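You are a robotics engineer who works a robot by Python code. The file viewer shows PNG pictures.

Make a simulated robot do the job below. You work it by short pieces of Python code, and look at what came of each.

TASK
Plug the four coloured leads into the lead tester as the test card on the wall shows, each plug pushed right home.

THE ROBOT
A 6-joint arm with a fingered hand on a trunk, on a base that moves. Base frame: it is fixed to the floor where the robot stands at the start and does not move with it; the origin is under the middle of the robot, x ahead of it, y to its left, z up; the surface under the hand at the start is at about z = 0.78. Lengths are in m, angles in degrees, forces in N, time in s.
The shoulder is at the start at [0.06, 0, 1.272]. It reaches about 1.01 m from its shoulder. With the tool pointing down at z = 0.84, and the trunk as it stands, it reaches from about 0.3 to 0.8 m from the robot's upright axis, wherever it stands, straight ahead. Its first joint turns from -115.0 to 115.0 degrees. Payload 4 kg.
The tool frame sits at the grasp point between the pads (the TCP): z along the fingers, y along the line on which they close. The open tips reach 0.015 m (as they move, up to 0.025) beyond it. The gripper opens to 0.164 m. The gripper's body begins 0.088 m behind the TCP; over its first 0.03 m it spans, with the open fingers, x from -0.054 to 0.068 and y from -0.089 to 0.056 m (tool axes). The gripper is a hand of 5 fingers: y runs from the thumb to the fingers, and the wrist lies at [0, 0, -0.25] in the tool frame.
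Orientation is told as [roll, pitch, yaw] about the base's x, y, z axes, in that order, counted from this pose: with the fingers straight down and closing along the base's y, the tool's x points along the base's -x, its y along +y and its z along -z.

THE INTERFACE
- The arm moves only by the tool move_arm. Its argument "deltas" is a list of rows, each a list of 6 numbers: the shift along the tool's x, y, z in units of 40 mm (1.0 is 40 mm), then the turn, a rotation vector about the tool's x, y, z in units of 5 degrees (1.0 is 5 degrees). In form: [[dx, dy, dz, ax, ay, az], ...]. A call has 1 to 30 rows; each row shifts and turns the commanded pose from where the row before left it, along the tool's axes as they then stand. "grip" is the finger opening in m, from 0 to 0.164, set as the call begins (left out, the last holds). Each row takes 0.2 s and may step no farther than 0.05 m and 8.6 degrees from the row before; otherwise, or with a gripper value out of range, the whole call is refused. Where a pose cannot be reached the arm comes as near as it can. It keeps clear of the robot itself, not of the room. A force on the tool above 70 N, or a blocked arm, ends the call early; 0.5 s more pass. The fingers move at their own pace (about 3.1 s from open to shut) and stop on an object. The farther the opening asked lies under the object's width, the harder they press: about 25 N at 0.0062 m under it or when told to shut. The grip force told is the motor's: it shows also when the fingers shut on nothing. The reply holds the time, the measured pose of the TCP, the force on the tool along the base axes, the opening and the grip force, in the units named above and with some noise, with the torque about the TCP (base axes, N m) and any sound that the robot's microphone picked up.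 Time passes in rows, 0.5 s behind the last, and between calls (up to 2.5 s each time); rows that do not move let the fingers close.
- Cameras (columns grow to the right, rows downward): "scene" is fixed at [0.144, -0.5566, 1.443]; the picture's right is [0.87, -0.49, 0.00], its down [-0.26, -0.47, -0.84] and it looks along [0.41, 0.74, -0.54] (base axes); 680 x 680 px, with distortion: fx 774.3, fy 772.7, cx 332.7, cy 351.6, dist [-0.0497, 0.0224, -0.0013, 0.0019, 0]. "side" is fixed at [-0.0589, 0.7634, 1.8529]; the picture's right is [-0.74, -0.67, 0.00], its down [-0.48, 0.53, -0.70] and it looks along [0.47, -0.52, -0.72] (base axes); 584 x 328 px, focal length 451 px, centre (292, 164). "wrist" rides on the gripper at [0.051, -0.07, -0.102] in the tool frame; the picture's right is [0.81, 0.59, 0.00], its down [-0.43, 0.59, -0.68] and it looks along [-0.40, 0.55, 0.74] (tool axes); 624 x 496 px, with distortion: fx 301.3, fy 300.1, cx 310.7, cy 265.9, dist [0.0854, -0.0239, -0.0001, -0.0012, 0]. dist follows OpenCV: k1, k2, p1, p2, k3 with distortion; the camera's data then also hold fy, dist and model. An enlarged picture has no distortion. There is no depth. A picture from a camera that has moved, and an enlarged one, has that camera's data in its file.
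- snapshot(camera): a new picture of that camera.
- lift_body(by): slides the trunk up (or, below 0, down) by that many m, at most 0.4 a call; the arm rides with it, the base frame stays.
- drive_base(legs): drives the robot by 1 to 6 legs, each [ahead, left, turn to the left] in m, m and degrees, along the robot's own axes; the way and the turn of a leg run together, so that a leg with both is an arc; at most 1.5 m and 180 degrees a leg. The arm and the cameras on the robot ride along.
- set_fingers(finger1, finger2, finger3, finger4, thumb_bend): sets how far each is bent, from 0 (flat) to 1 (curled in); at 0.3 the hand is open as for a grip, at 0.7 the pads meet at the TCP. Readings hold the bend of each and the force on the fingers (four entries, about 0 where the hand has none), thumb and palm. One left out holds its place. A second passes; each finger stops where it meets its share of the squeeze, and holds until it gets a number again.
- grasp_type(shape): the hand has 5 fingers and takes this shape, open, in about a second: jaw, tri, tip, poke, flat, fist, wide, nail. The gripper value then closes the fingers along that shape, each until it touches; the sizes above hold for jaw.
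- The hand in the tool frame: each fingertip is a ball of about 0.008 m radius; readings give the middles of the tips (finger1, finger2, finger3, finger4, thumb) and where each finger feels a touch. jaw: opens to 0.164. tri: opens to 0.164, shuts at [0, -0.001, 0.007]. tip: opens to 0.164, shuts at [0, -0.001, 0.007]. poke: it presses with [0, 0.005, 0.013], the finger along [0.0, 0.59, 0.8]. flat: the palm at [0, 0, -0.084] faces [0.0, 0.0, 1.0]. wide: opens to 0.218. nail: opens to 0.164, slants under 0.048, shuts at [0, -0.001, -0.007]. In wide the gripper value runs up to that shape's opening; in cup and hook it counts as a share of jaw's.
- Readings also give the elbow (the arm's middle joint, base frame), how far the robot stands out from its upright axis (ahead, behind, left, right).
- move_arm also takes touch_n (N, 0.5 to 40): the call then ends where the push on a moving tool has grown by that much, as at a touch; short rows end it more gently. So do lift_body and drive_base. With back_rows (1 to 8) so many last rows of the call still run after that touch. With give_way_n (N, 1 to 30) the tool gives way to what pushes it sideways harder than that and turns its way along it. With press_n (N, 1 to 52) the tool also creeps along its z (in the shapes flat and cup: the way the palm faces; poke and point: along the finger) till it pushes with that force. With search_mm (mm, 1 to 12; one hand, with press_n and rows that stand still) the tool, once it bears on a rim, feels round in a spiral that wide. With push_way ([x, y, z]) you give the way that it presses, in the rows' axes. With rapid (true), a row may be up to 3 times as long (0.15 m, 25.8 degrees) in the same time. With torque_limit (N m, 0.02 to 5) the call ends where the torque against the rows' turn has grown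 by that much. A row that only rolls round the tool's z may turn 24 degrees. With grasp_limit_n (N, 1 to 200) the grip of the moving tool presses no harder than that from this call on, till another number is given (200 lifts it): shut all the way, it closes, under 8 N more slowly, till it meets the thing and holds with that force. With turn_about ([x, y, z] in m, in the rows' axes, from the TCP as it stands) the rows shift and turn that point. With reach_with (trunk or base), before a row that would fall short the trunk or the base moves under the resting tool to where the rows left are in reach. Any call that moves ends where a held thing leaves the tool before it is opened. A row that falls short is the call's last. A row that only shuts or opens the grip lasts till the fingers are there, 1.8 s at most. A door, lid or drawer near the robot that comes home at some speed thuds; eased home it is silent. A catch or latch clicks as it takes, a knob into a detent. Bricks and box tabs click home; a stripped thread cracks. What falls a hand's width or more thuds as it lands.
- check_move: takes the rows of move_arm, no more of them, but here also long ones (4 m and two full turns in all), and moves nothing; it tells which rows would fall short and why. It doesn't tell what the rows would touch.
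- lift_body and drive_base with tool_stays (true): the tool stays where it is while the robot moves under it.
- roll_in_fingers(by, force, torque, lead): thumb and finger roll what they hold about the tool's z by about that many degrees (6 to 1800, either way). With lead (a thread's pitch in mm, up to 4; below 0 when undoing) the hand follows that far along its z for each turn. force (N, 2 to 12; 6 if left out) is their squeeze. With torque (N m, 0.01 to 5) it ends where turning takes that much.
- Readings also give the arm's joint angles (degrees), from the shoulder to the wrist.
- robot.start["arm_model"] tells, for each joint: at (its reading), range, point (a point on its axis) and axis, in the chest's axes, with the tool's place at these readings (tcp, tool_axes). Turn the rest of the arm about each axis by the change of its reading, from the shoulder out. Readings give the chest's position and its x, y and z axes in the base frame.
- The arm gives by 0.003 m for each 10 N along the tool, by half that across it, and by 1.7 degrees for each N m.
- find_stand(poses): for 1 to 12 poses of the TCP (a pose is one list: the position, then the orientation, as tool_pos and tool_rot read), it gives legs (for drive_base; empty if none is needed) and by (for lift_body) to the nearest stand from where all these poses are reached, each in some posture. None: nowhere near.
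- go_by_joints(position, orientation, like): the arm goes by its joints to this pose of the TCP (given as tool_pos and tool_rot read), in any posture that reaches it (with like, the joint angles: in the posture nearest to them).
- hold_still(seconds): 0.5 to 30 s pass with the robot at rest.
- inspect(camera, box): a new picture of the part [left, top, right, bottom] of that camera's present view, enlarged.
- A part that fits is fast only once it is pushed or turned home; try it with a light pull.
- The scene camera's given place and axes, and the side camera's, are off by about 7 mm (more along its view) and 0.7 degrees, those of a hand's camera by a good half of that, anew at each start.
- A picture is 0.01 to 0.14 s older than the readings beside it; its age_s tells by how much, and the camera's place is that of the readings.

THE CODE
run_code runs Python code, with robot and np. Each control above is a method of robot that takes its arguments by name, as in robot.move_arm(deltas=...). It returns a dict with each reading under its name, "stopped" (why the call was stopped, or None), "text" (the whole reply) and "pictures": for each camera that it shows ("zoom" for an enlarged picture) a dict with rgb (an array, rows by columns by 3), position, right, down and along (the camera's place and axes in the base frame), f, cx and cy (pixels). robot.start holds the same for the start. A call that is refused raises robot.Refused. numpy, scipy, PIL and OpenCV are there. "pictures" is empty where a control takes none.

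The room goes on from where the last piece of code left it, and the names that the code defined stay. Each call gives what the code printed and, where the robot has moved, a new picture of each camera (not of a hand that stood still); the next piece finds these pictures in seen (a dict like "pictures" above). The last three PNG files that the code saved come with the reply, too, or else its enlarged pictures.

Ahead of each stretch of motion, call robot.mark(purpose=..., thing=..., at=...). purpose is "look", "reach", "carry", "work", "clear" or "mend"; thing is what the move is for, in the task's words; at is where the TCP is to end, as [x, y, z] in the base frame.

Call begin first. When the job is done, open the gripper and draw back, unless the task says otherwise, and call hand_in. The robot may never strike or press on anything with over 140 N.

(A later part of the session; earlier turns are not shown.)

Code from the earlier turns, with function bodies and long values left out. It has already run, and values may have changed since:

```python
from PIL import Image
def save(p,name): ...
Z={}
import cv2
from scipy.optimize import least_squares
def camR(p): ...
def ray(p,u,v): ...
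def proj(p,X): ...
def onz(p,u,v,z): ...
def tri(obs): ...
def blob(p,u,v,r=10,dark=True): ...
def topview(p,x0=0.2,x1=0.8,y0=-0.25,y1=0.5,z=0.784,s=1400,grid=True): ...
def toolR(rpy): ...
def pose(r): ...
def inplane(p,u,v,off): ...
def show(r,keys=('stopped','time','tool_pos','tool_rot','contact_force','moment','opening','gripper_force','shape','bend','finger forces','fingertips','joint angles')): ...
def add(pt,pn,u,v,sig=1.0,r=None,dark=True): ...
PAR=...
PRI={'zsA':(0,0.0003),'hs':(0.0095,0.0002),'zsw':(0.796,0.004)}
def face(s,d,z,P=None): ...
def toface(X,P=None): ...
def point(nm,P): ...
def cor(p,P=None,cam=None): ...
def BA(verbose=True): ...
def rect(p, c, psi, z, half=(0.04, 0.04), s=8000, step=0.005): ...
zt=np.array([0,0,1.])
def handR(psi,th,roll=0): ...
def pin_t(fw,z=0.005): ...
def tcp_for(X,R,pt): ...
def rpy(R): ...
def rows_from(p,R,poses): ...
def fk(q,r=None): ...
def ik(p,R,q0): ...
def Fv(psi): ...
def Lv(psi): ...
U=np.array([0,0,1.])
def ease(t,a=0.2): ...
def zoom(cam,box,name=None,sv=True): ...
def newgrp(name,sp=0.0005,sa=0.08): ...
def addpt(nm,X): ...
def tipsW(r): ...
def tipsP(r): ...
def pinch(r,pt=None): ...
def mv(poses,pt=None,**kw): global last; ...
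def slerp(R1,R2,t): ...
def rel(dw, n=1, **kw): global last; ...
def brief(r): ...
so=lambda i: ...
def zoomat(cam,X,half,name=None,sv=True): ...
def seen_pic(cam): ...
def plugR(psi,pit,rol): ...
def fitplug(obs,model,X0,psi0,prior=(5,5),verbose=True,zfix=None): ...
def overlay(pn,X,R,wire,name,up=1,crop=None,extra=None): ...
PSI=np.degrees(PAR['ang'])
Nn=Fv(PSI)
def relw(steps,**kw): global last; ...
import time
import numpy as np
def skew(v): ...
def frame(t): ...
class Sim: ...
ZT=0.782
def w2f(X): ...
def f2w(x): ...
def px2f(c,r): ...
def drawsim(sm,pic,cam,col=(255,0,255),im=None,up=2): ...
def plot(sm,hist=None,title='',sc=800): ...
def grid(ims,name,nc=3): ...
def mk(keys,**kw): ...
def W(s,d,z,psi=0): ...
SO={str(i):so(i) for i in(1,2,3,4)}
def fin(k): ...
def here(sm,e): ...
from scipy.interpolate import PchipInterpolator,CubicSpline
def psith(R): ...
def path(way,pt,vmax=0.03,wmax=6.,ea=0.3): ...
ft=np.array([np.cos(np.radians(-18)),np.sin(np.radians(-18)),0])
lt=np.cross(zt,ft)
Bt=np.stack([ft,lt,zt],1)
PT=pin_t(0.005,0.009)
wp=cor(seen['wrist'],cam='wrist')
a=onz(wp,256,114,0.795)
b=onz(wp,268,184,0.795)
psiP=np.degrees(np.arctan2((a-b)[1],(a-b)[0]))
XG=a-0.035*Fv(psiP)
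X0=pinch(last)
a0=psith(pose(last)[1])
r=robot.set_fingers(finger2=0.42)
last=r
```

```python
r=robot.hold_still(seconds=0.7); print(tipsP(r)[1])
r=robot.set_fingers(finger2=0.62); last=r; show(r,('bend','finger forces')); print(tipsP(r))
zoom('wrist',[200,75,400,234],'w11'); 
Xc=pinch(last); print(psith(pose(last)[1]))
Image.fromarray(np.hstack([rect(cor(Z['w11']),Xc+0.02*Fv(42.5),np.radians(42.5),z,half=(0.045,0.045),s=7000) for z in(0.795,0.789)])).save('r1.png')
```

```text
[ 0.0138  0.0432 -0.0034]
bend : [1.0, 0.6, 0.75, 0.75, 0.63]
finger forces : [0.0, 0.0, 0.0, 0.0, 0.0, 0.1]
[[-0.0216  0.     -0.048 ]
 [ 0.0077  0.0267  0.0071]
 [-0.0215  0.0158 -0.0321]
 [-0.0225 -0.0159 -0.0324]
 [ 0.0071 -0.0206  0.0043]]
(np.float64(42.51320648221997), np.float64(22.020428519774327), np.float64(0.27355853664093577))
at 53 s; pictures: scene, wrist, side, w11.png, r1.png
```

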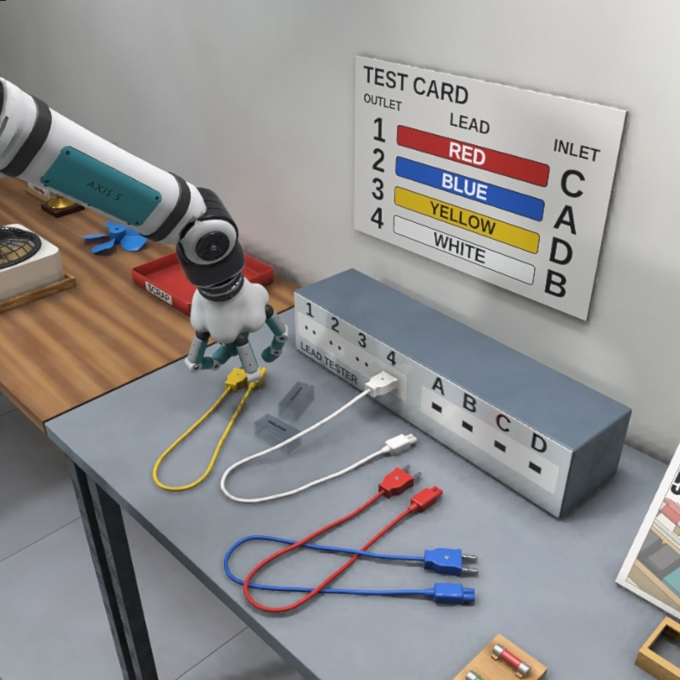

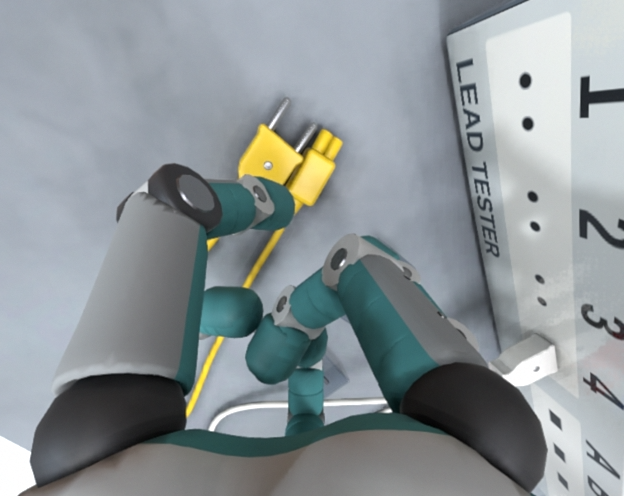

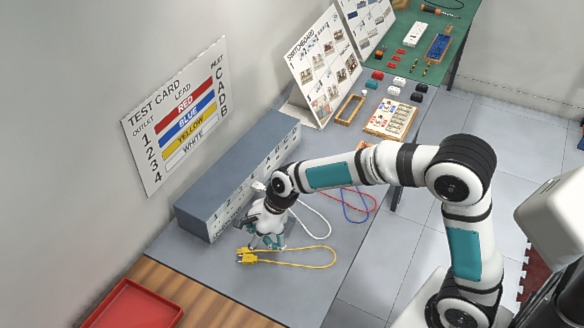

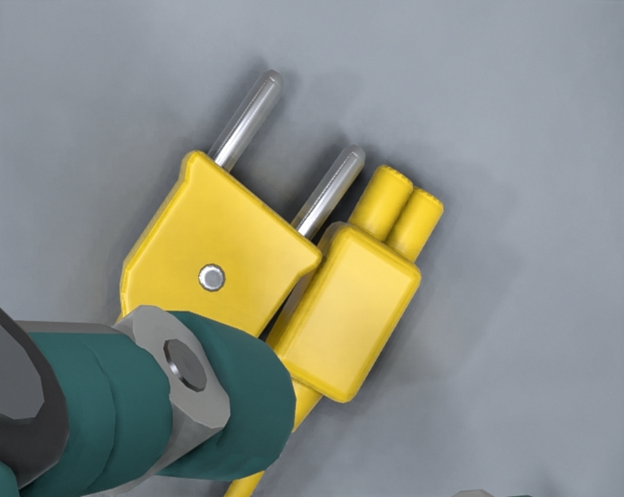

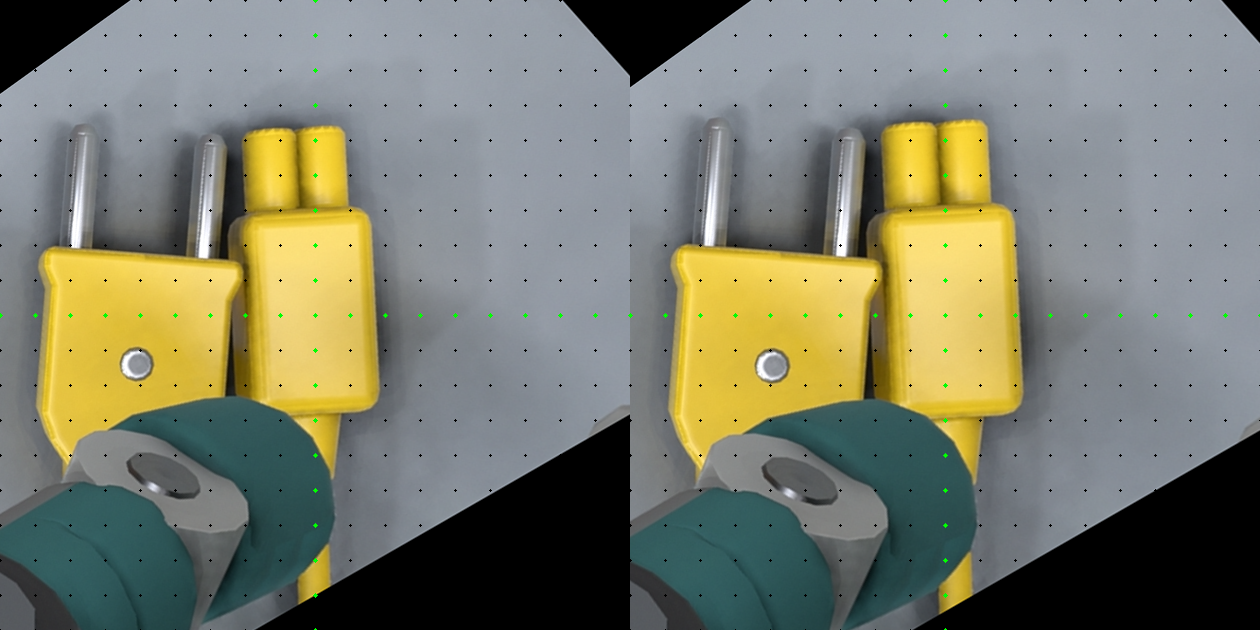

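```python
p_,R_=pose(last); wp=cor(seen['wrist'],cam='wrist')
for nm,q,off in [('f1 pip',(339,258),-0.011),('f1 dip',(282,303),-0.009)]:
    o,d=ray(wp,*q); o=(R_.T@(o-p_))@Bt; d=(R_.T@d)@Bt; print(nm,o+d*(off-o[1])/d[1])
F_,L_=Fv(42.5),Lv(42.5); zz=0.789
def at(f,l,z): X=Xc+f*F_+l*L_; return np.array([X[0],X[1],z])
r=mv(path([(at(-0.008,-0.009,0.81),44,18),(at(-0.008,-0.009,zz),44,18)],PT,vmax=0.008),touch_n=3); brief(r)
if not r['stopped']:
    r=mv(path([(at(-0.006,0.001,zz),45,18),(at(0.002,0.003,zz),45,18),(at(0.0125,0.002,zz),45,18)],PT,vmax=0.005),touch_n=4); brief(r)
zoom('wrist',[230,100,430,259],'w11'); zoomat('side',pinch(last)+0.0*U,48,'s10')
```

```text
f1 pip [ 0.0336 -0.011  -0.0428]
f1 dip [ 0.0001 -0.009  -0.0352]
stopped None | pinch [0.4967 0.3034 0.7889] want [0.4971 0.3038 0.789 ] | psi,th,roll [44.06 17.81 -0.27] | F [0.1, -0.7, -0.3] None ff [0.1, 0.0, 0.1, 0.0, 0.0, 0.0] t 56.5
    ["joints allow a turn about the tool's z of: [110.0, -230.0]"]
stopped None | pinch [0.4967 0.3034 0.7889] sdz [0.0532 0.1175 0.7889] | psi,th,roll [44.06 17.81 -0.27] | F [0.1, -0.7, -0.3] None M [0.0, -0.02, 0.02] ff [0.1, 0.0, 0.1, 0.0, 0.0, 0.0] bend [1.0, 0.62, 0.75, 0.75, 0.63] t 56.5
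    tips [-0.0216  0.     -0.048   0.006  -0.0172  0.0016] z [0.835  0.7961]
stopped None | pinch [0.5056 0.3272 0.7893] want [0.5047 0.3258 0.789 ] | psi,th,roll [44.97 17.93  0.39] | F [0.9, 0.3, 0.0] None ff [0.0, 0.0, 0.0, 0.0, 0.0, 0.1] t 58.7
    ["joints allow a turn about the tool's z of: [110.0, -230.0]"]
stopped None | pinch [0.5056 0.3272 0.7893] sdz [0.0316 0.1042 0.7893] | psi,th,roll [44.97 17.93  0.39] | F [0.9, 0.3, 0.0] None M [-0.02, 0.03, 0.02] ff [0.0, 0.0, 0.0, 0.0, 0.0, 0.1] bend [1.0, 0.62, 0.75, 0.75, 0.62] t 58.7
    tips [-0.0216  0.     -0.048   0.0059 -0.0211  0.0043] z [0.8353 0.7942]
at 59 s; pictures: scene, wrist, side, w11.png, s10.png
```

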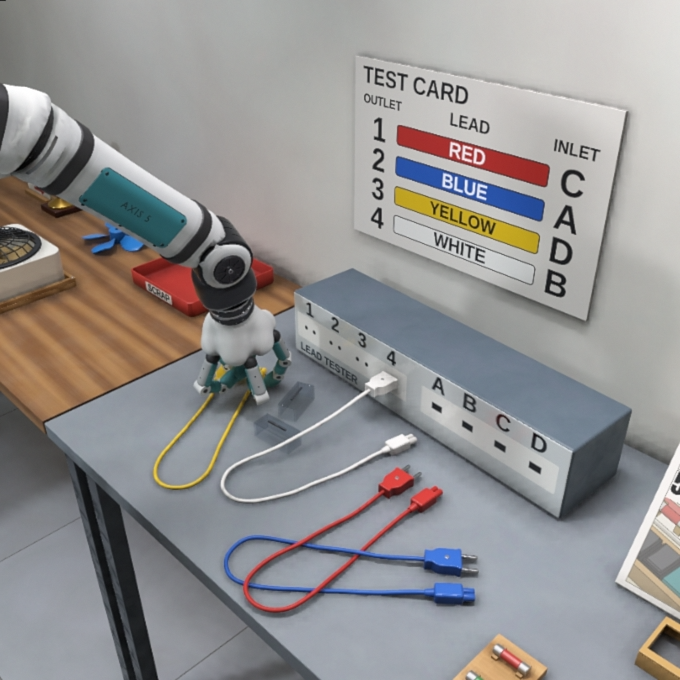

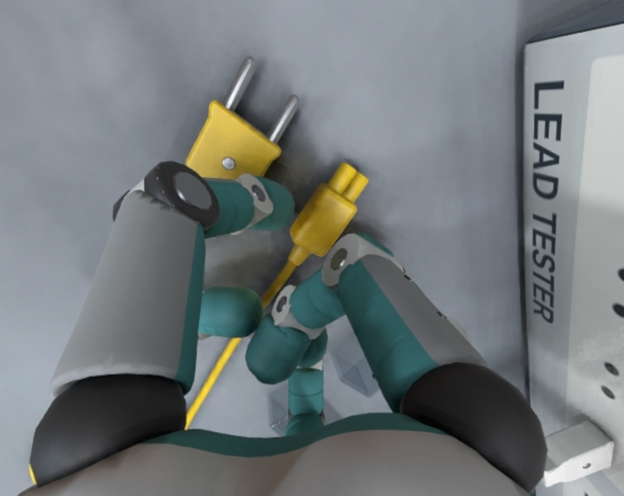

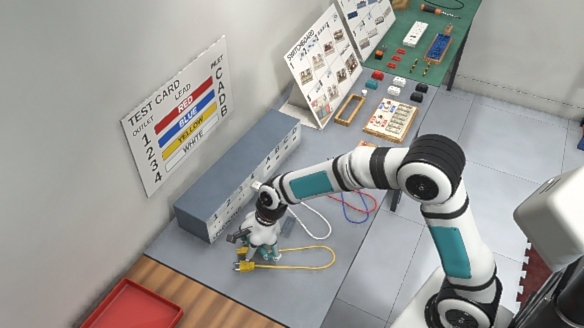

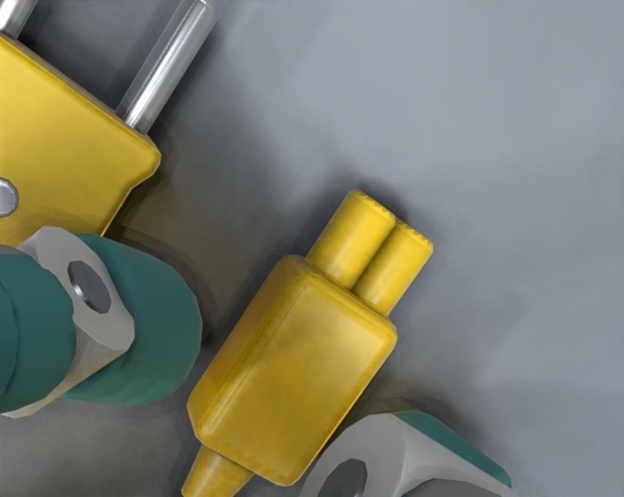

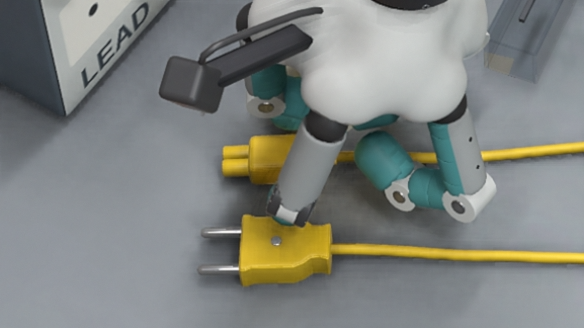

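```python
def tips2(r): return (np.array(r['fingertips'])@Bt)[[4,1]]
def brief(r):
    print('stopped',r['stopped'],'| sdz',toface(pinch(r)),'| psi,th,roll',np.round(psith(pose(r)[1]),2),'| F',r['contact_force'],r.get('mean force'),'M',r['moment'],'ff',r['finger forces'],'bend',r['bend'],'t',r['time'])
    ex=[l for l in r['text'].split('\n') if l.split(':')[0] in('touch','heard') or 'feel' in l or 'search' in l]
    if ex: print('   ',ex)
    print('    thumb,f2',tips2(r).ravel(),'z',tipsW(r)[[4,1],2])
brief(last)
Xc=pinch(last)
def rectT(pn,X,psi,z,half=(0.04,0.04),s=8000):
    im=rect(cor(Z[pn]),X,np.radians(psi),z,half=half,s=s)
    for T in tipsW(last)[[4,1]]:
        d=T-X; cv2.circle(im,(int((half[1]-d@Lv(psi))*s),int((half[0]-d@Fv(psi))*s)),int(0.008*s),(255,0,255),1)
    return im
Image.fromarray(rectT('w11',Xc,45,0.795)).save('r1.png')
```

```text
stopped None | sdz [0.0316 0.1042 0.7893] | psi,th,roll [44.97 17.93  0.39] | F [0.9, 0.3, 0.0] None M [-0.02, 0.03, 0.02] ff [0.0, 0.0, 0.0, 0.0, 0.0, 0.1] bend [1.0, 0.62, 0.75, 0.75, 0.62] t 58.7
    thumb,f2 [ 0.0059 -0.0211  0.0043  0.0078  0.0239  0.007 ] z [0.7942 0.7919]
at 59 s; pictures: r1.png
```

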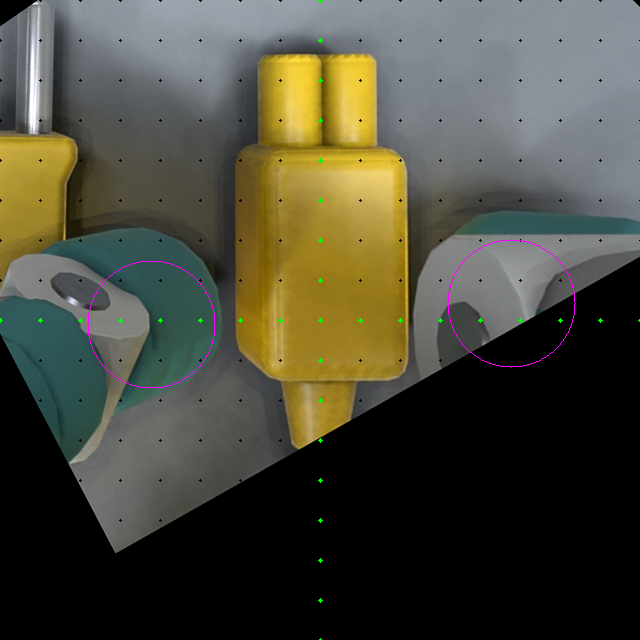

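```python
X=Xc+0.002*Fv(45)-0.001*Lv(45); X[2]=0.790
r=mv(path([(X,45,22)],PT,vmax=0.004,wmax=3)); brief(r)
r=robot.set_fingers(finger2=0.8,thumb_bend=0.8); last=r; brief(r)
zoom('wrist',[230,100,430,259],'w11'); zoomat('side',pinch(last)+0.0*U,48,'s10')
```

```text
stopped None | pinch [0.5073 0.3273 0.79  ] want [0.5077 0.3279 0.79  ] | psi,th,roll [44.8  22.12 -0.35] | F [-0.2, 0.2, 0.0] None ff [0.1, 0.0, 0.0, 0.0, 0.0, 0.0] t 59.5
    ["joints allow a turn about the tool's z of: [120.0, -220.0]"]
stopped None | sdz [0.0318 0.1025 0.79  ] | psi,th,roll [44.8  22.12 -0.35] | F [-0.2, 0.2, 0.0] None M [-0.01, -0.03, 0.01] ff [0.1, 0.0, 0.0, 0.0, 0.0, 0.0] bend [1.0, 0.62, 0.75, 0.75, 0.62] t 59.5
    thumb,f2 [ 0.0059 -0.0211  0.0043  0.0078  0.0239  0.007 ] z [0.7946 0.7931]
stopped None | sdz [0.0319 0.1024 0.7904] | psi,th,roll [44.9  22.12 -0.35] | F [-1.0, -0.3, 2.5] [-0.33, 0.27, 0.52] M [-0.01, -0.01, -0.05] ff [0.0, 11.3, 0.0, 0.1, 11.7, 0.0] bend [1.0, 0.64, 0.75, 0.75, 0.69] t 60.4
    ['touch: [-, [0.0078, 0.0129, 0.0064], -, -, [0.0015, -0.0037, 0.0053]]']
    thumb,f2 [ 0.0022 -0.0083  0.0047  0.004   0.0204  0.006 ] z [0.7933 0.793 ]
at 60 s; pictures: scene, wrist, side, w11.png, s10.png
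```

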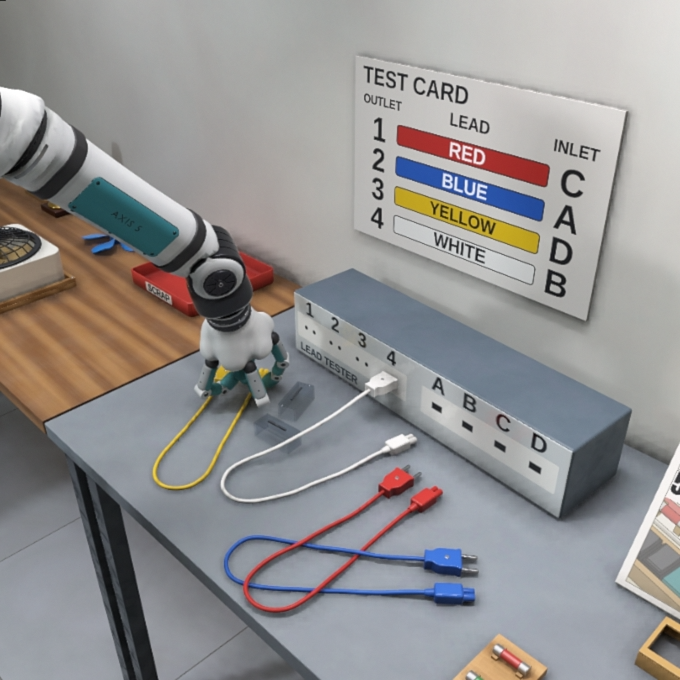

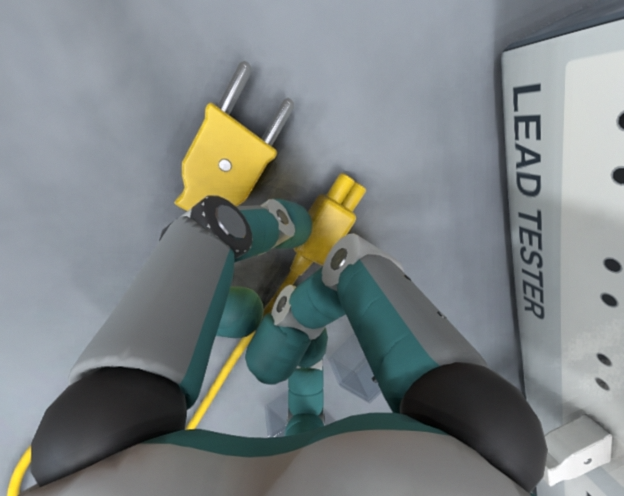

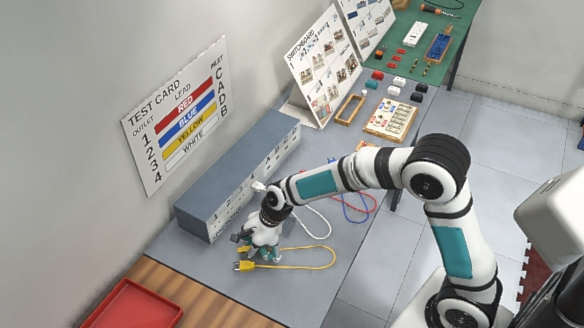

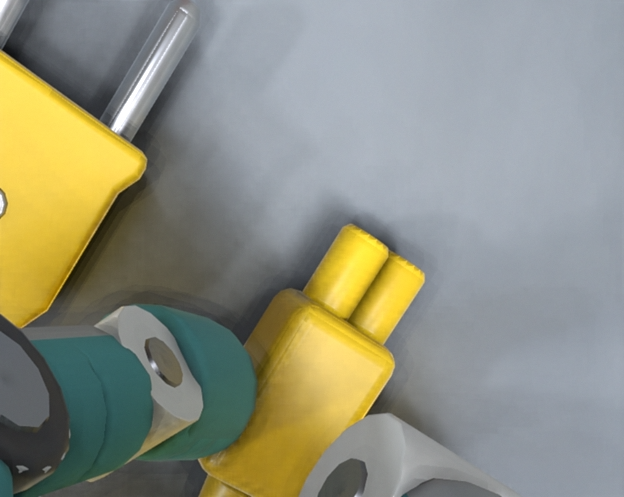

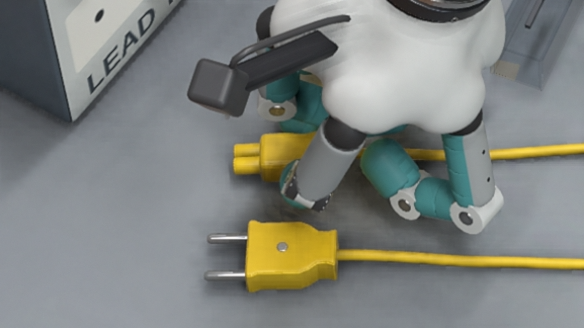

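```python
wp=cor(Z['w11']); 
a=onz(wp,348,326,0.796); print('C7 front',toface(a))
wq=cor(seen['wrist'],cam='wrist'); m1=onz(wq,225,165,0.7965); pl=onz(wq,246,66,0.789); pr=onz(wq,289,102,0.789); hd=(pl+pr)/2-m1; psM=np.degrees(np.arctan2(hd[1],hd[0])); fM=toface(m1+0.0155*Fv(psM)); print(fM,psM)
fC=toface(a); ims=[]; t0=time.time()
wayY=[W(0.035,0.085,0.05,30),W(0.065,0.16,0.085,16),W(0.15,0.23,0.095,2),W(0.27,0.235,0.10,0),W(0.39,0.18,0.095,0),W(0.445,0.09,0.07,0)]
for kw in [dict(),dict(mM=0.003,mC=0.002),dict(mM=0.012,mC=0.005,Lg=0.13),dict(mu=1.0,Lg=0.15)]:
    sm=mk('YW',**kw); sm.move('WM',[(-0.05,-0.214,0.04,2),(0,-0.211,0.055,0)],ds=0.004)
    sm.move('YM',[W(fM[0],fM[1],0.007,psM-PSI)]); sm.move('YC',[W(fC[0],fC[1],0.007,34)]); del sm.fix[sm.ends['YM']]; sm.hist=[]
    sm.move('YC',wayY+fin('D'),ds=0.003); print(kw,sm.state('YM'),time.time()-t0); ims.append(plot(sm,title=str(kw)))
grid(ims,'o1.png',2)
```

```text
C7 front [0.0269 0.0853 0.796 ]
[-0.0162  0.1094  0.7965] 43.79427454751521
{} s 0.087 d 0.227 z 0.007 psi 89 pit 3 roll -0 32.17459273338318
{'mM': 0.003, 'mC': 0.002} s 0.129 d 0.236 z 0.008 psi 87 pit 1 roll -6 63.132989168167114
{'mM': 0.012, 'mC': 0.005, 'Lg': 0.13} s 0.048 d 0.168 z 0.007 psi 78 pit 0 roll -0 96.92664694786072
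{'mu': 1.0, 'Lg': 0.15} s 0.090 d 0.188 z 0.007 psi 75 pit 2 roll -0 131.31869459152222
at 60 s; pictures: o1.png
```

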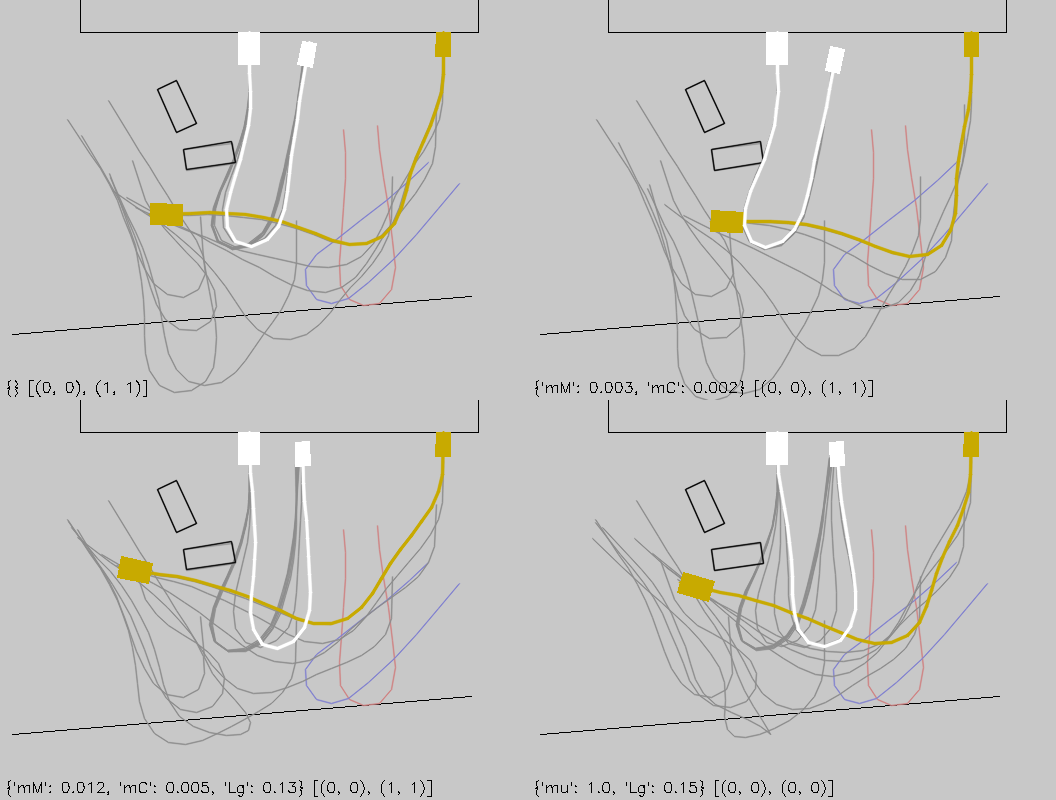

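```python
p_,R_=pose(last); PF=R_.T@(np.array([a[0],a[1],0.789])-p_); print(PF@Bt)
def Wp_(s,d,z,psi,th): return (face(s,d,ZT+z),PSI+psi,th)
way=[Wp_(0.028,0.084,0.03,33,22),Wp_(0.04,0.10,0.062,28,22),Wp_(0.07,0.165,0.088,16,22),Wp_(0.15,0.228,0.097,2,22),Wp_(0.27,0.233,0.10,0,22)]
poses=path(way,PF,vmax=0.022); print(len(poses))
def chk(poses,pt):
    p,R=pose(last); c=robot.check_move(deltas=rows_from(p,R,[(tcp_for(X,Q,pt),Q) for X,Q in poses])); t=c['text'].split('\n')[0]
    q=np.array(last['joint angles']); J=[]
    for X,Q in poses: q=ik(tcp_for(X,Q,pt),Q,q); J.append(q)
    print(t,'| joints min',np.min(J,0).round(0),'max',np.max(J,0).round(0)); return t.startswith('every row')
robot.mark(purpose='carry',thing='yellow lead, connector to inlet D',at=[float(x) for x in tcp_for(face(SO['D'],0.0,PAR['zs']),handR(PSI,22),PF)])
if chk(poses,PF): r=mv(poses,PF); brief(r)
zoom('wrist',[230,100,430,259],'w12')
```

```text
[0.0202 0.0053 0.0168]
24
every row is in reach | joints min [-12. -14.  -0. 115.   7.  29.  56.] max [ 18.  19.   0. 138.  24.  37.  93.]
stopped None | pinch [0.4258 0.0669 0.8825] want [0.4249 0.0685 0.882 ] | psi,th,roll [11.28 21.99  0.19] | F [0.1, -0.5, -0.7] None ff [0.0, 11.2, 0.0, 0.1, 11.1, 0.1] t 65.7
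    ['touch: [-, [0.0076, 0.0129, 0.0054], -, -, [0.0025, -0.0046, 0.0053]]', "joints allow a turn about the tool's z of: [100.0, -230.0]"]
stopped None | sdz [0.2665 0.2495 0.884 ] | psi,th,roll [11.28 21.99  0.19] | F [0.1, -0.5, -0.7] None M [-0.01, -0.01, 0.04] ff [0.0, 11.2, 0.0, 0.1, 11.1, 0.1] bend [1.0, 0.64, 0.75, 0.75, 0.69] t 65.7
    ['touch: [-, [0.0076, 0.0129, 0.0054], -, -, [0.0025, -0.0046, 0.0053]]']
    thumb,f2 [ 0.0022 -0.0083  0.0047  0.004   0.0204  0.006 ] z [0.887  0.8864]
at 66 s; pictures: scene, wrist, side, w12.png
```

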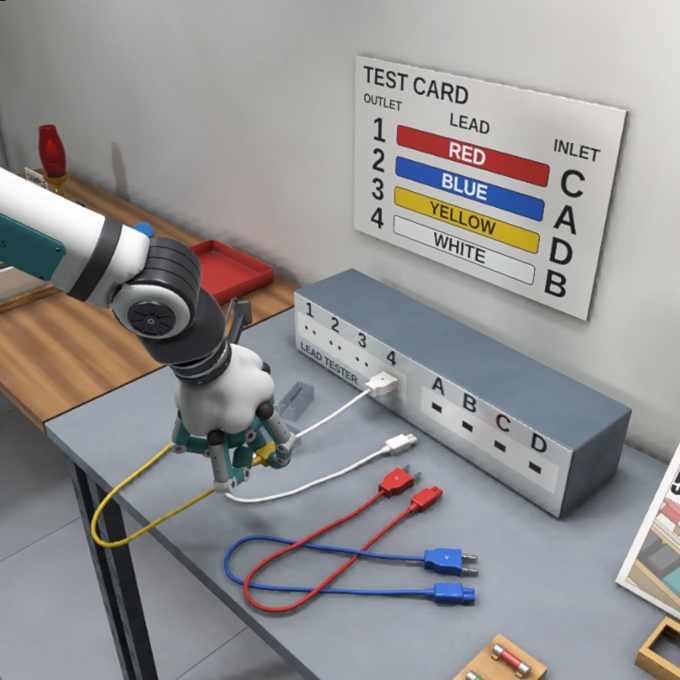

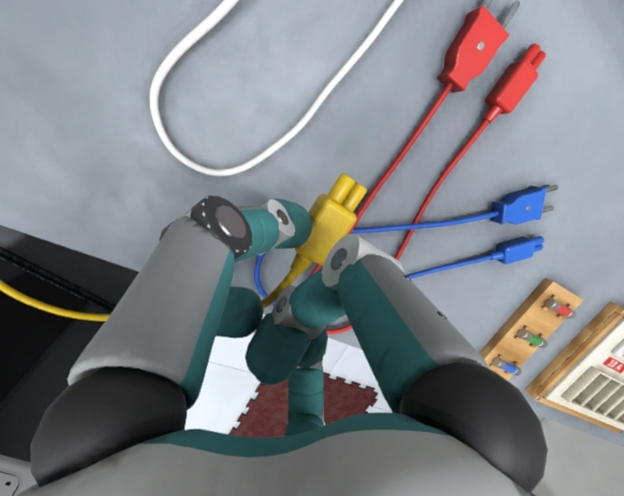

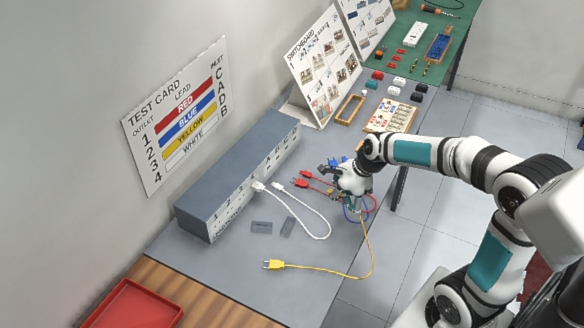

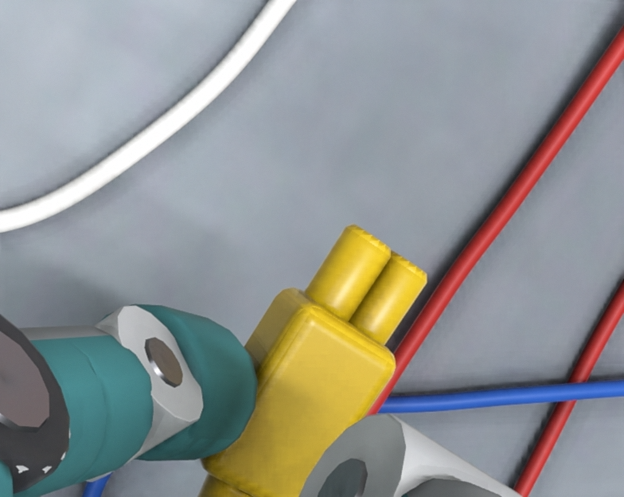

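```python
HZ=PAR['zs']-ZT
way=[Wp_(0.385,0.185,0.095,0,22),Wp_(0.445,0.09,0.072,0,22),Wp_(SO['D'],0.022,HZ,0,22)]
poses=path(way,PF,vmax=0.022); print(len(poses))
if chk(poses,PF): r=mv(poses,PF); brief(r)
XD=point('D',PAR)
zoom('wrist',[280,110,440,237],'w13'); zoomat('scene',XD-0.02*Nn,56,'c13'); zoomat('side',XD-0.02*Nn,48,'s13')
```

```text
21
every row is in reach | joints min [18. -7. -0. 80. 17. 38. 55.] max [ 28.  37.   0. 132.  21.  46.  66.]
stopped None | pinch [ 0.6673 -0.0724  0.835 ] want [ 0.6672 -0.071   0.8369] | psi,th,roll [10.81 22.3  -0.12] | F [0.0, -0.2, -0.2] None ff [0.0, 11.1, 0.0, 0.0, 11.0, 0.2] t 70.9
    ['touch: [-, [0.0078, 0.0139, 0.0059], -, -, [0.0013, -0.0037, 0.0055]]', "joints allow a turn about the tool's z of: [110.0, -230.0]"]
stopped None | sdz [0.4493 0.0392 0.8364] | psi,th,roll [10.81 22.3  -0.12] | F [0.0, -0.2, -0.2] None M [0.02, 0.03, -0.02] ff [0.0, 11.1, 0.0, 0.0, 11.0, 0.2] bend [1.0, 0.64, 0.75, 0.75, 0.69] t 70.9
    ['touch: [-, [0.0078, 0.0139, 0.0059], -, -, [0.0013, -0.0037, 0.0055]]']
    thumb,f2 [ 0.0022 -0.0083  0.0047  0.0041  0.0215  0.0055] z [0.8393 0.8393]
at 71 s; pictures: scene, wrist, side, w13.png, c13.png, s13.png
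```

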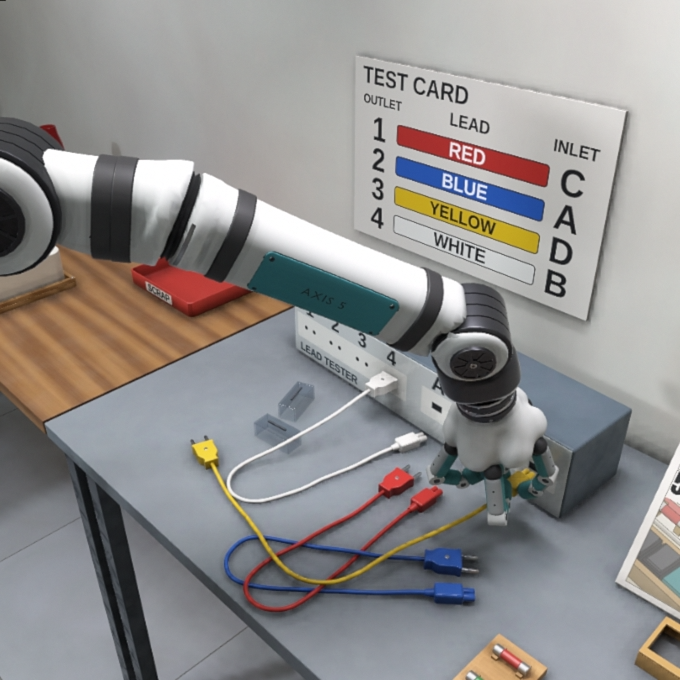

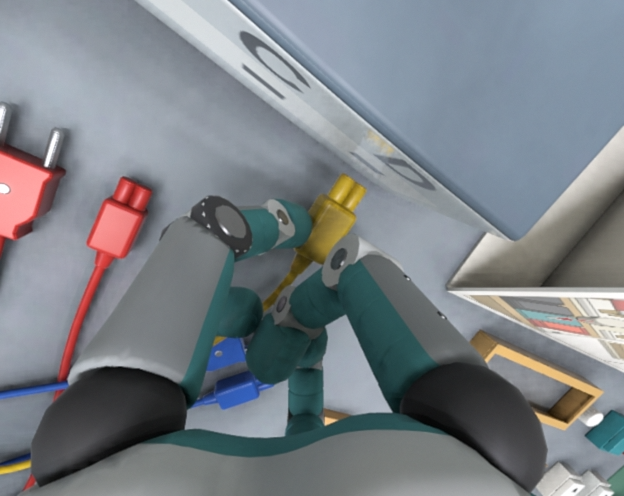

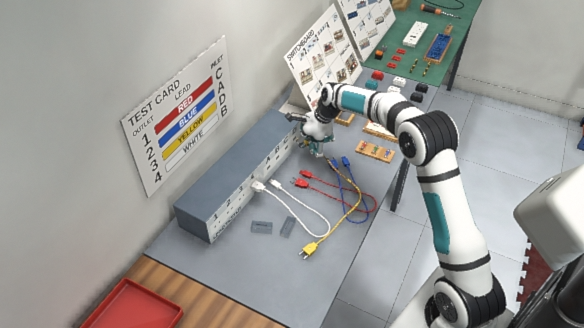

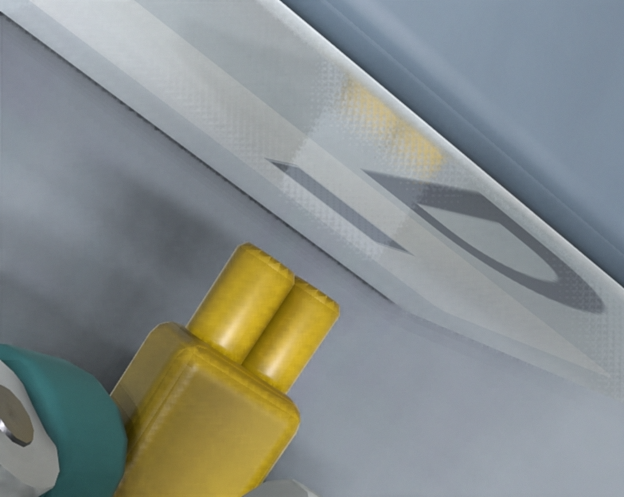

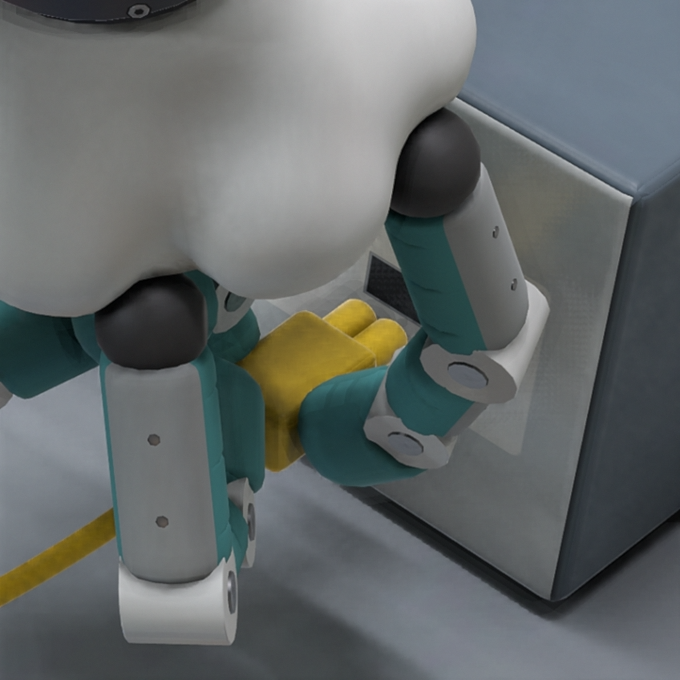

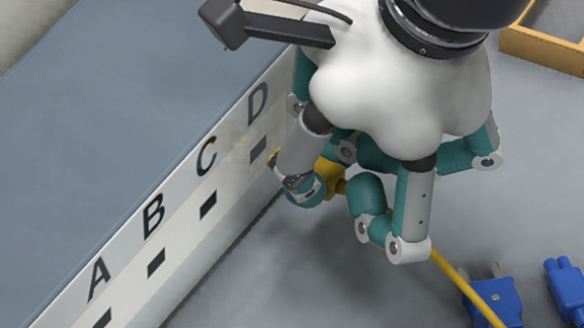

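```python
def sph(n=60):
    i=np.arange(n)+0.5; ph=np.arccos(1-2*i/n); th=np.pi*(1+5**0.5)*i; return np.c_[np.cos(th)*np.sin(ph),np.sin(th)*np.sin(ph),np.cos(ph)]
SP=sph(90); CI=np.c_[np.zeros(28),np.cos(np.arange(28)*2*np.pi/28),np.sin(np.arange(28)*2*np.pi/28)]
def rbox(cs,r): return (np.array(cs)[:,None]+r*SP[None]).reshape(-1,3)
DC=dict(L=0.0297,hw=0.0093,ht=0.007,r=0.002,nl=0.012,nr=0.0038,nv=0.0036)
def primC(D=None):
    D=D or DC; r=D['r']
    P=[rbox([(u,sy*(D['hw']-r),sz*(D['ht']-r)) for u in(-r,-D['L']+r) for sy in(-1,1) for sz in(-1,1)],r)]
    for sy in(-1,1): P.append(np.vstack([CI*rr+[u,sy*D['nv'],0] for u,rr in((-0.001,D['nr']),(D['nl']-0.0004,D['nr']),(D['nl'],D['nr']-0.0004))]))
    P.append(np.vstack([CI*0.0046+[-D['L']+0.001,0,0],CI*0.0033+[-D['L']-0.0095,0,0]]))
    return P
def colmask(rgb,col):
    a=np.asarray(rgb).astype(float); R_,G_,B_=a[...,0],a[...,1],a[...,2]
    if col=='Y': return (np.minimum(R_,G_*1.15)-B_)/(R_+20)
    if col=='R': return (R_-np.maximum(G_,B_))/(R_+20)
    if col=='B': return (B_-np.maximum(R_,G_))/(B_+20)*1.6
def edges(pn,col,roi=None,thr=0.3):
    p=Z[pn]; m=cv2.GaussianBlur(colmask(p['rgb'],col),(0,0),0.8); up=3
    M=(cv2.resize(m,None,fx=up,fy=up,interpolation=cv2.INTER_LINEAR)>thr).astype(np.uint8)
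    cs,_=cv2.findContours(M,cv2.RETR_LIST,cv2.CHAIN_APPROX_NONE); E=np.vstack([c[:,0] for c in cs if len(c)>60]).astype(float); E=((E+0.5)/up-0.5)[::6]
    H,W_=m.shape; E=E[(E[:,0]>2)&(E[:,1]>2)&(E[:,0]<W_-3)&(E[:,1]<H-3)]
    a=np.asarray(p['rgb']).astype(float); teal=((a[...,1]-a[...,0])>18)&((a[...,1]-a[...,2])>-14); teal=cv2.dilate(cv2.erode(teal.astype(np.uint8),np.ones((3,3))),np.ones((13,13)))
    E=E[teal[E[:,1].round().astype(int),E[:,0].round().astype(int)]==0]
    if roi is not None: E=E[(E[:,0]>roi[0])&(E[:,1]>roi[1])&(E[:,0]<roi[2])&(E[:,1]<roi[3])]
    return E
def hulls(p,X,R,prims):
    out=[]
    for P in prims:
        uv=proj(p,X+P@R.T); out.append(uv[cv2.convexHull(uv.astype(np.float32),returnPoints=False)[:,0]])
    return out
def sdf(E,Hs):
    best=np.full(len(E),1e9)
    for h in Hs:
        a=h;b=np.roll(h,-1,0);d=b-a; r=E[:,None]-a[None]; t=np.clip((r*d).sum(2)/np.maximum((d*d).sum(1),1e-12),0,1); dist=np.linalg.norm(r-t[...,None]*d,axis=2).min(1)
        cr=d[:,0]*r[...,1]-d[:,1]*r[...,0]; ins=(cr>=0).all(1)|(cr<=0).all(1); best=np.minimum(best,np.where(ins,-dist,dist))
    return best
def fitsil(ED,prim,X0,e0,pts=(),model=None,prior=(6,6,6),dims=None,D0=None,name='o',zfix=None):
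    C={pn:cor(Z[pn]) for pn in list(ED)+[o[1] for o in pts]}; ks=dims or []; x0=np.r_[np.array(X0)*1000,e0,[D0[k]*1000 for k in ks]]
    P0=prim()
    def f(x,E):
        R=plugR(*x[3:6]); P=prim(dict(D0,**{k:v/1000 for k,v in zip(ks,x[6:])})) if ks else P0; out=[]
        for pn in E: out.append(sdf(E[pn],hulls(C[pn],x[:3]/1000,R,P))/1.5)
        for o in pts: out.append((proj(C[o[1]],x[:3]/1000+R@np.array(model[o[0]]))[0]-o[2:4])/(o[4] if len(o)>4 else 1.))
        out.append((x[3:6]-e0)/np.array(prior)); out.append((x[6:]-x0[6:])/0.15)
        if zfix is not None: out.append([(x[2]-zfix*1000)/0.1])
        return np.concatenate(out)
    x=x0
    for gate,fs in((30,4),(12,2),(5,1)):
        E={pn:ED[pn][np.abs(sdf(ED[pn],hulls(C[pn],x[:3]/1000,plugR(*x[3:6]),P0)))<gate*max(0.35,min(1.5,C[pn]['f']/np.linalg.norm(C[pn]['position']-X0)/7000))] for pn in ED}
        x=least_squares(f,x,args=(E,),loss='cauchy',f_scale=fs,diff_step=None,x_scale=1.0,max_nfev=40).x
    X=x[:3]/1000;R=plugR(*x[3:6]); D=dict(D0,**{k:v/1000 for k,v in zip(ks,x[6:])}) if ks else None; P=prim(D) if ks else P0
    print('front sdz',toface(X),'psi-PSI,pitch,roll',(x[3:6]-[PSI,0,0]).round(2),D or '',{pn:(len(E[pn]),round(float(np.std(sdf(E[pn],hulls(C[pn],X,R,P)))),2)) for pn in E})
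    ims=[]
    for pn in C:
        Hs=hulls(C[pn],X,R,P); allp=np.vstack(Hs); c=(allp.min(0)+allp.max(0))/2; h=(allp.max(0)-allp.min(0)).max()*0.72; k=260/h
        A=np.array([[k,0,260-k*c[0]],[0,k,260-k*c[1]]]); im=cv2.warpAffine(np.asarray(Z[pn]['rgb']).astype(np.uint8),A,(520,520),flags=cv2.INTER_CUBIC); T=lambda q:np.round((q*k+A[:,2])*16).astype(np.int32)
        for hh_ in Hs: cv2.polylines(im,[T(hh_)],True,(255,0,255),1,cv2.LINE_AA,4)
        for e in T(E.get(pn,np.zeros((0,2)))): cv2.circle(im,tuple(int(v) for v in e),12,(0,255,0),-1,cv2.LINE_AA,4)
        ims.append(im)
    Image.fromarray(np.hstack(ims)).save(name+'.png')
    return X,R,D
def inlet_outline(k): return np.array([face(SO[k]+a*0.00835,0,PAR['zs']+b*0.005) for a,b in((-1,-1),(-1,1),(1,1),(1,-1))])
print(proj(cor(Z['w13']),inlet_outline('D')),proj(cor(Z['c13']),inlet_outline('D')))
for nm,q in zip('BCD',[(156,262),(208,205),(258,148)]): print(nm,blob(Z['s13'],*q,r=18),proj(cor(Z['s13']),point(nm,PAR)))
```

```text
[[272.2106 156.3752]
 [303.7589 162.711 ]
 [415.3977 248.9285]
 [378.3532 237.503 ]] [[365.3517 291.3816]
 [371.9838 252.2823]
 [442.556  295.3643]
 [435.422  334.6729]]
B (np.float64(155.81114827900342), np.float64(262.2768922286436)) [[156.0879 262.0091]]
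C (np.float64(207.81882489369926), np.float64(204.3568501849909)) [[208.2334 204.055 ]]
D (np.float64(261.9602912731824), np.float64(152.50081541320588)) [[258.2277 148.4919]]
at 71 s; pictures: none, as the robot has not moved
```

```python
def tiecam(pn,pairs,sig=1.5):
    # small shift of one hand-camera picture so that known points fall on their pixels
    g='t_'+pn; Z[pn]['grp']=g
    def f(x):
        P=dict(PAR); P.update({'%s_%d'%(g,j):x[j] for j in range(6)}); c=cor(Z[pn],P)
        return np.r_[np.concatenate([(proj(c,X)[0]-np.array(q))/sig for X,q in pairs]),x[:3]/0.0008,x[3:]/np.radians(0.15)]
    r=least_squares(f,np.zeros(6),x_scale=1e-3); PAR.update({'%s_%d'%(g,j):r.x[j] for j in range(6)})
    for j in range(6): PRI['%s_%d'%(g,j)]=(r.x[j],1e-5)
    print('tie',pn,(r.x[:3]*1000).round(2),np.degrees(r.x[3:]).round(2),'res',(r.fun[:-6]*sig).round(1))
O=inlet_outline('D'); tiecam('w13',[(O.mean(0),((266+413)/2,(159+254)/2))])
p_,R_=pose(last)
ED={'w13':edges('w13','Y',roi=(100,235,360,497)),'c13':edges('c13','Y',roi=(230,285,420,480)),'s13':edges('s13','Y',roi=(255,140,350,200))}
Xp,Rp,D=fitsil(ED,primC,p_+R_@PF,np.array([PSI,0,0]),dims=['L','hw','ht','nl','nr','nv'],D0=DC,name='o1')
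print('nose',toface(Xp+Rp@np.array([0.012,0,0])),'want',SO['D'],PAR['zs'],'| from grip',toface(p_+R_@PF))
```

```text
tie w13 [ 0.3  -0.32 -0.16] [-0.03 -0.03 -0.  ] res [ 0.1 -0.1]
front sdz [0.4543 0.0212 0.8343] psi-PSI,pitch,roll [0.58 0.81 1.92] {'L': np.float64(0.029642306067641296), 'hw': np.float64(0.009143681362611136), 'ht': np.float64(0.006854325400921621), 'r': 0.002, 'nl': np.float64(0.01248410459260149), 'nr': np.float64(0.003751927751930411), 'nv': np.float64(0.0036417930067783647)} {'w13': (234, 0.78), 'c13': (91, 0.41), 's13': (2, 0.52)}
nose [0.4542 0.0092 0.8345] want 0.4534027454051032 0.8369046812312178 | from grip [0.4547 0.0222 0.835 ]
at 71 s; pictures: o1.png
```

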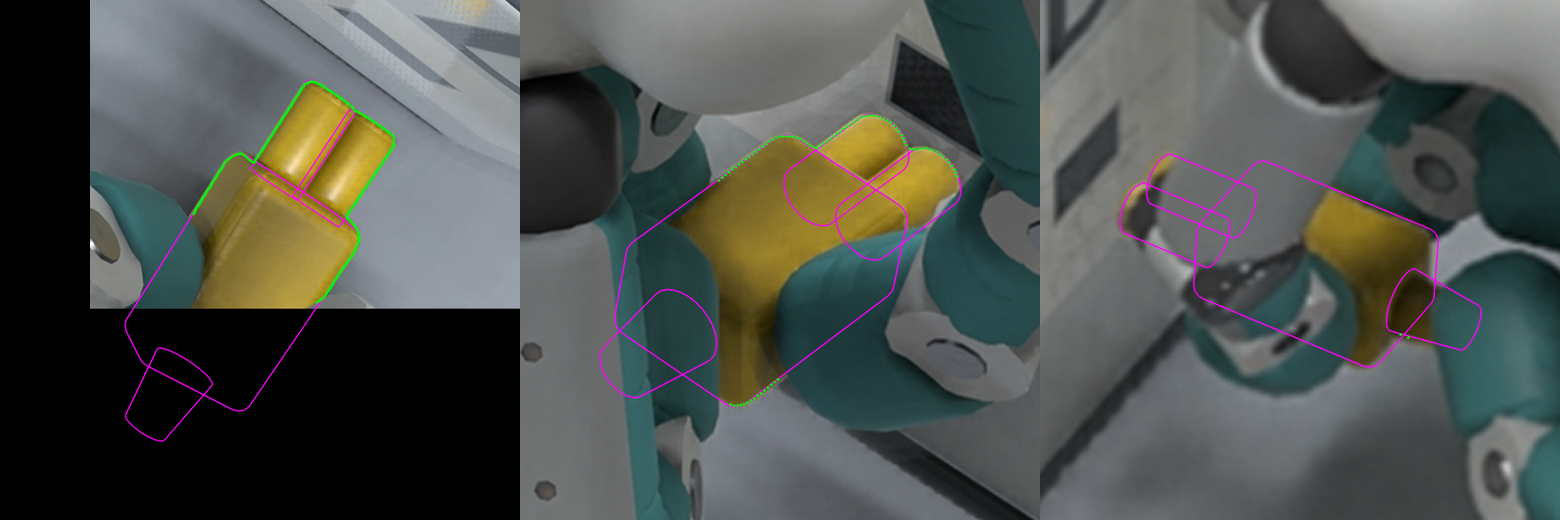

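```python
DC.update(D)
def plugmove(Xp,Rp,k,ds,nose,gain_rot=1.0,nblend=3,off=(0,0),**kw):
    # bring the plug (front centre Xp, axes Rp) onto the socket's axis; ds: distances of its front from the face, row by row
    global last
    p,R=pose(last); Rt=plugR(PSI,0,0); Rt=slerp(Rp,Rt,gain_rot); tip0=Xp+Rp@np.array([nose,0,0]); f0=toface(tip0); poses=[]
    for i,d in enumerate(ds):
        t=min(1,(i+1)/nblend); Q=slerp(Rp,Rt,t); tip=face(f0[0]+(SO[k]+off[0]-f0[0])*t,d-nose,f0[2]+(PAR['zs']+off[1]-f0[2])*t)
        dR=Q@Rp.T; poses.append((tip+dR@(p-tip0),dR@R))
    r=robot.move_arm(deltas=rows_from(p,R,poses),**kw); last=r; brief(r)
    p2,R2=pose(r); print('    front if no slip',toface(p2+R2@R.T@(Xp-p))); return r
robot.mark(purpose='work',thing='yellow lead, connector into inlet D',at=[float(x) for x in pose(last)[0]+0.022*Nn])
p_,R_=pose(last); PF=R_.T@(Xp-p_); PFR=R_.T@Rp
r=plugmove(Xp,Rp,'D',[0.0195,0.0175,0.016]+list(np.arange(0.0145,-0.0035,-0.0015)),0.0125,gain_rot=0.8,touch_n=11)
zoom('wrist',[280,110,440,237],'w14'); zoomat('scene',XD-0.02*Nn,56,'c14'); zoomat('side',XD-0.02*Nn,48,'s14')
```

```text
stopped stopped in row 16: the force on the tool changed by as much as was asked; the commanded pose now lies on the row's line, as far along as the tool got | sdz [0.4467 0.0216 0.8394] | psi,th,roll [10.55 21.25 -1.34] | F [-4.1, 0.9, 1.2] None M [-0.01, 0.01, 0.01] ff [0.0, 11.7, 0.1, 0.0, 12.7, 0.1] bend [1.0, 0.64, 0.75, 0.75, 0.69] t 74.6
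    ['touch: [-, [0.0073, 0.0144, 0.0056], -, -, [0.0017, -0.0036, 0.0055]]']
    thumb,f2 [ 0.0022 -0.0083  0.0047  0.0016  0.0205  0.0056] z [0.8422 0.8419]
    front if no slip [0.4519 0.0038 0.8371]
at 75 s; pictures: scene, wrist, side, w14.png, c14.png, s14.png
```

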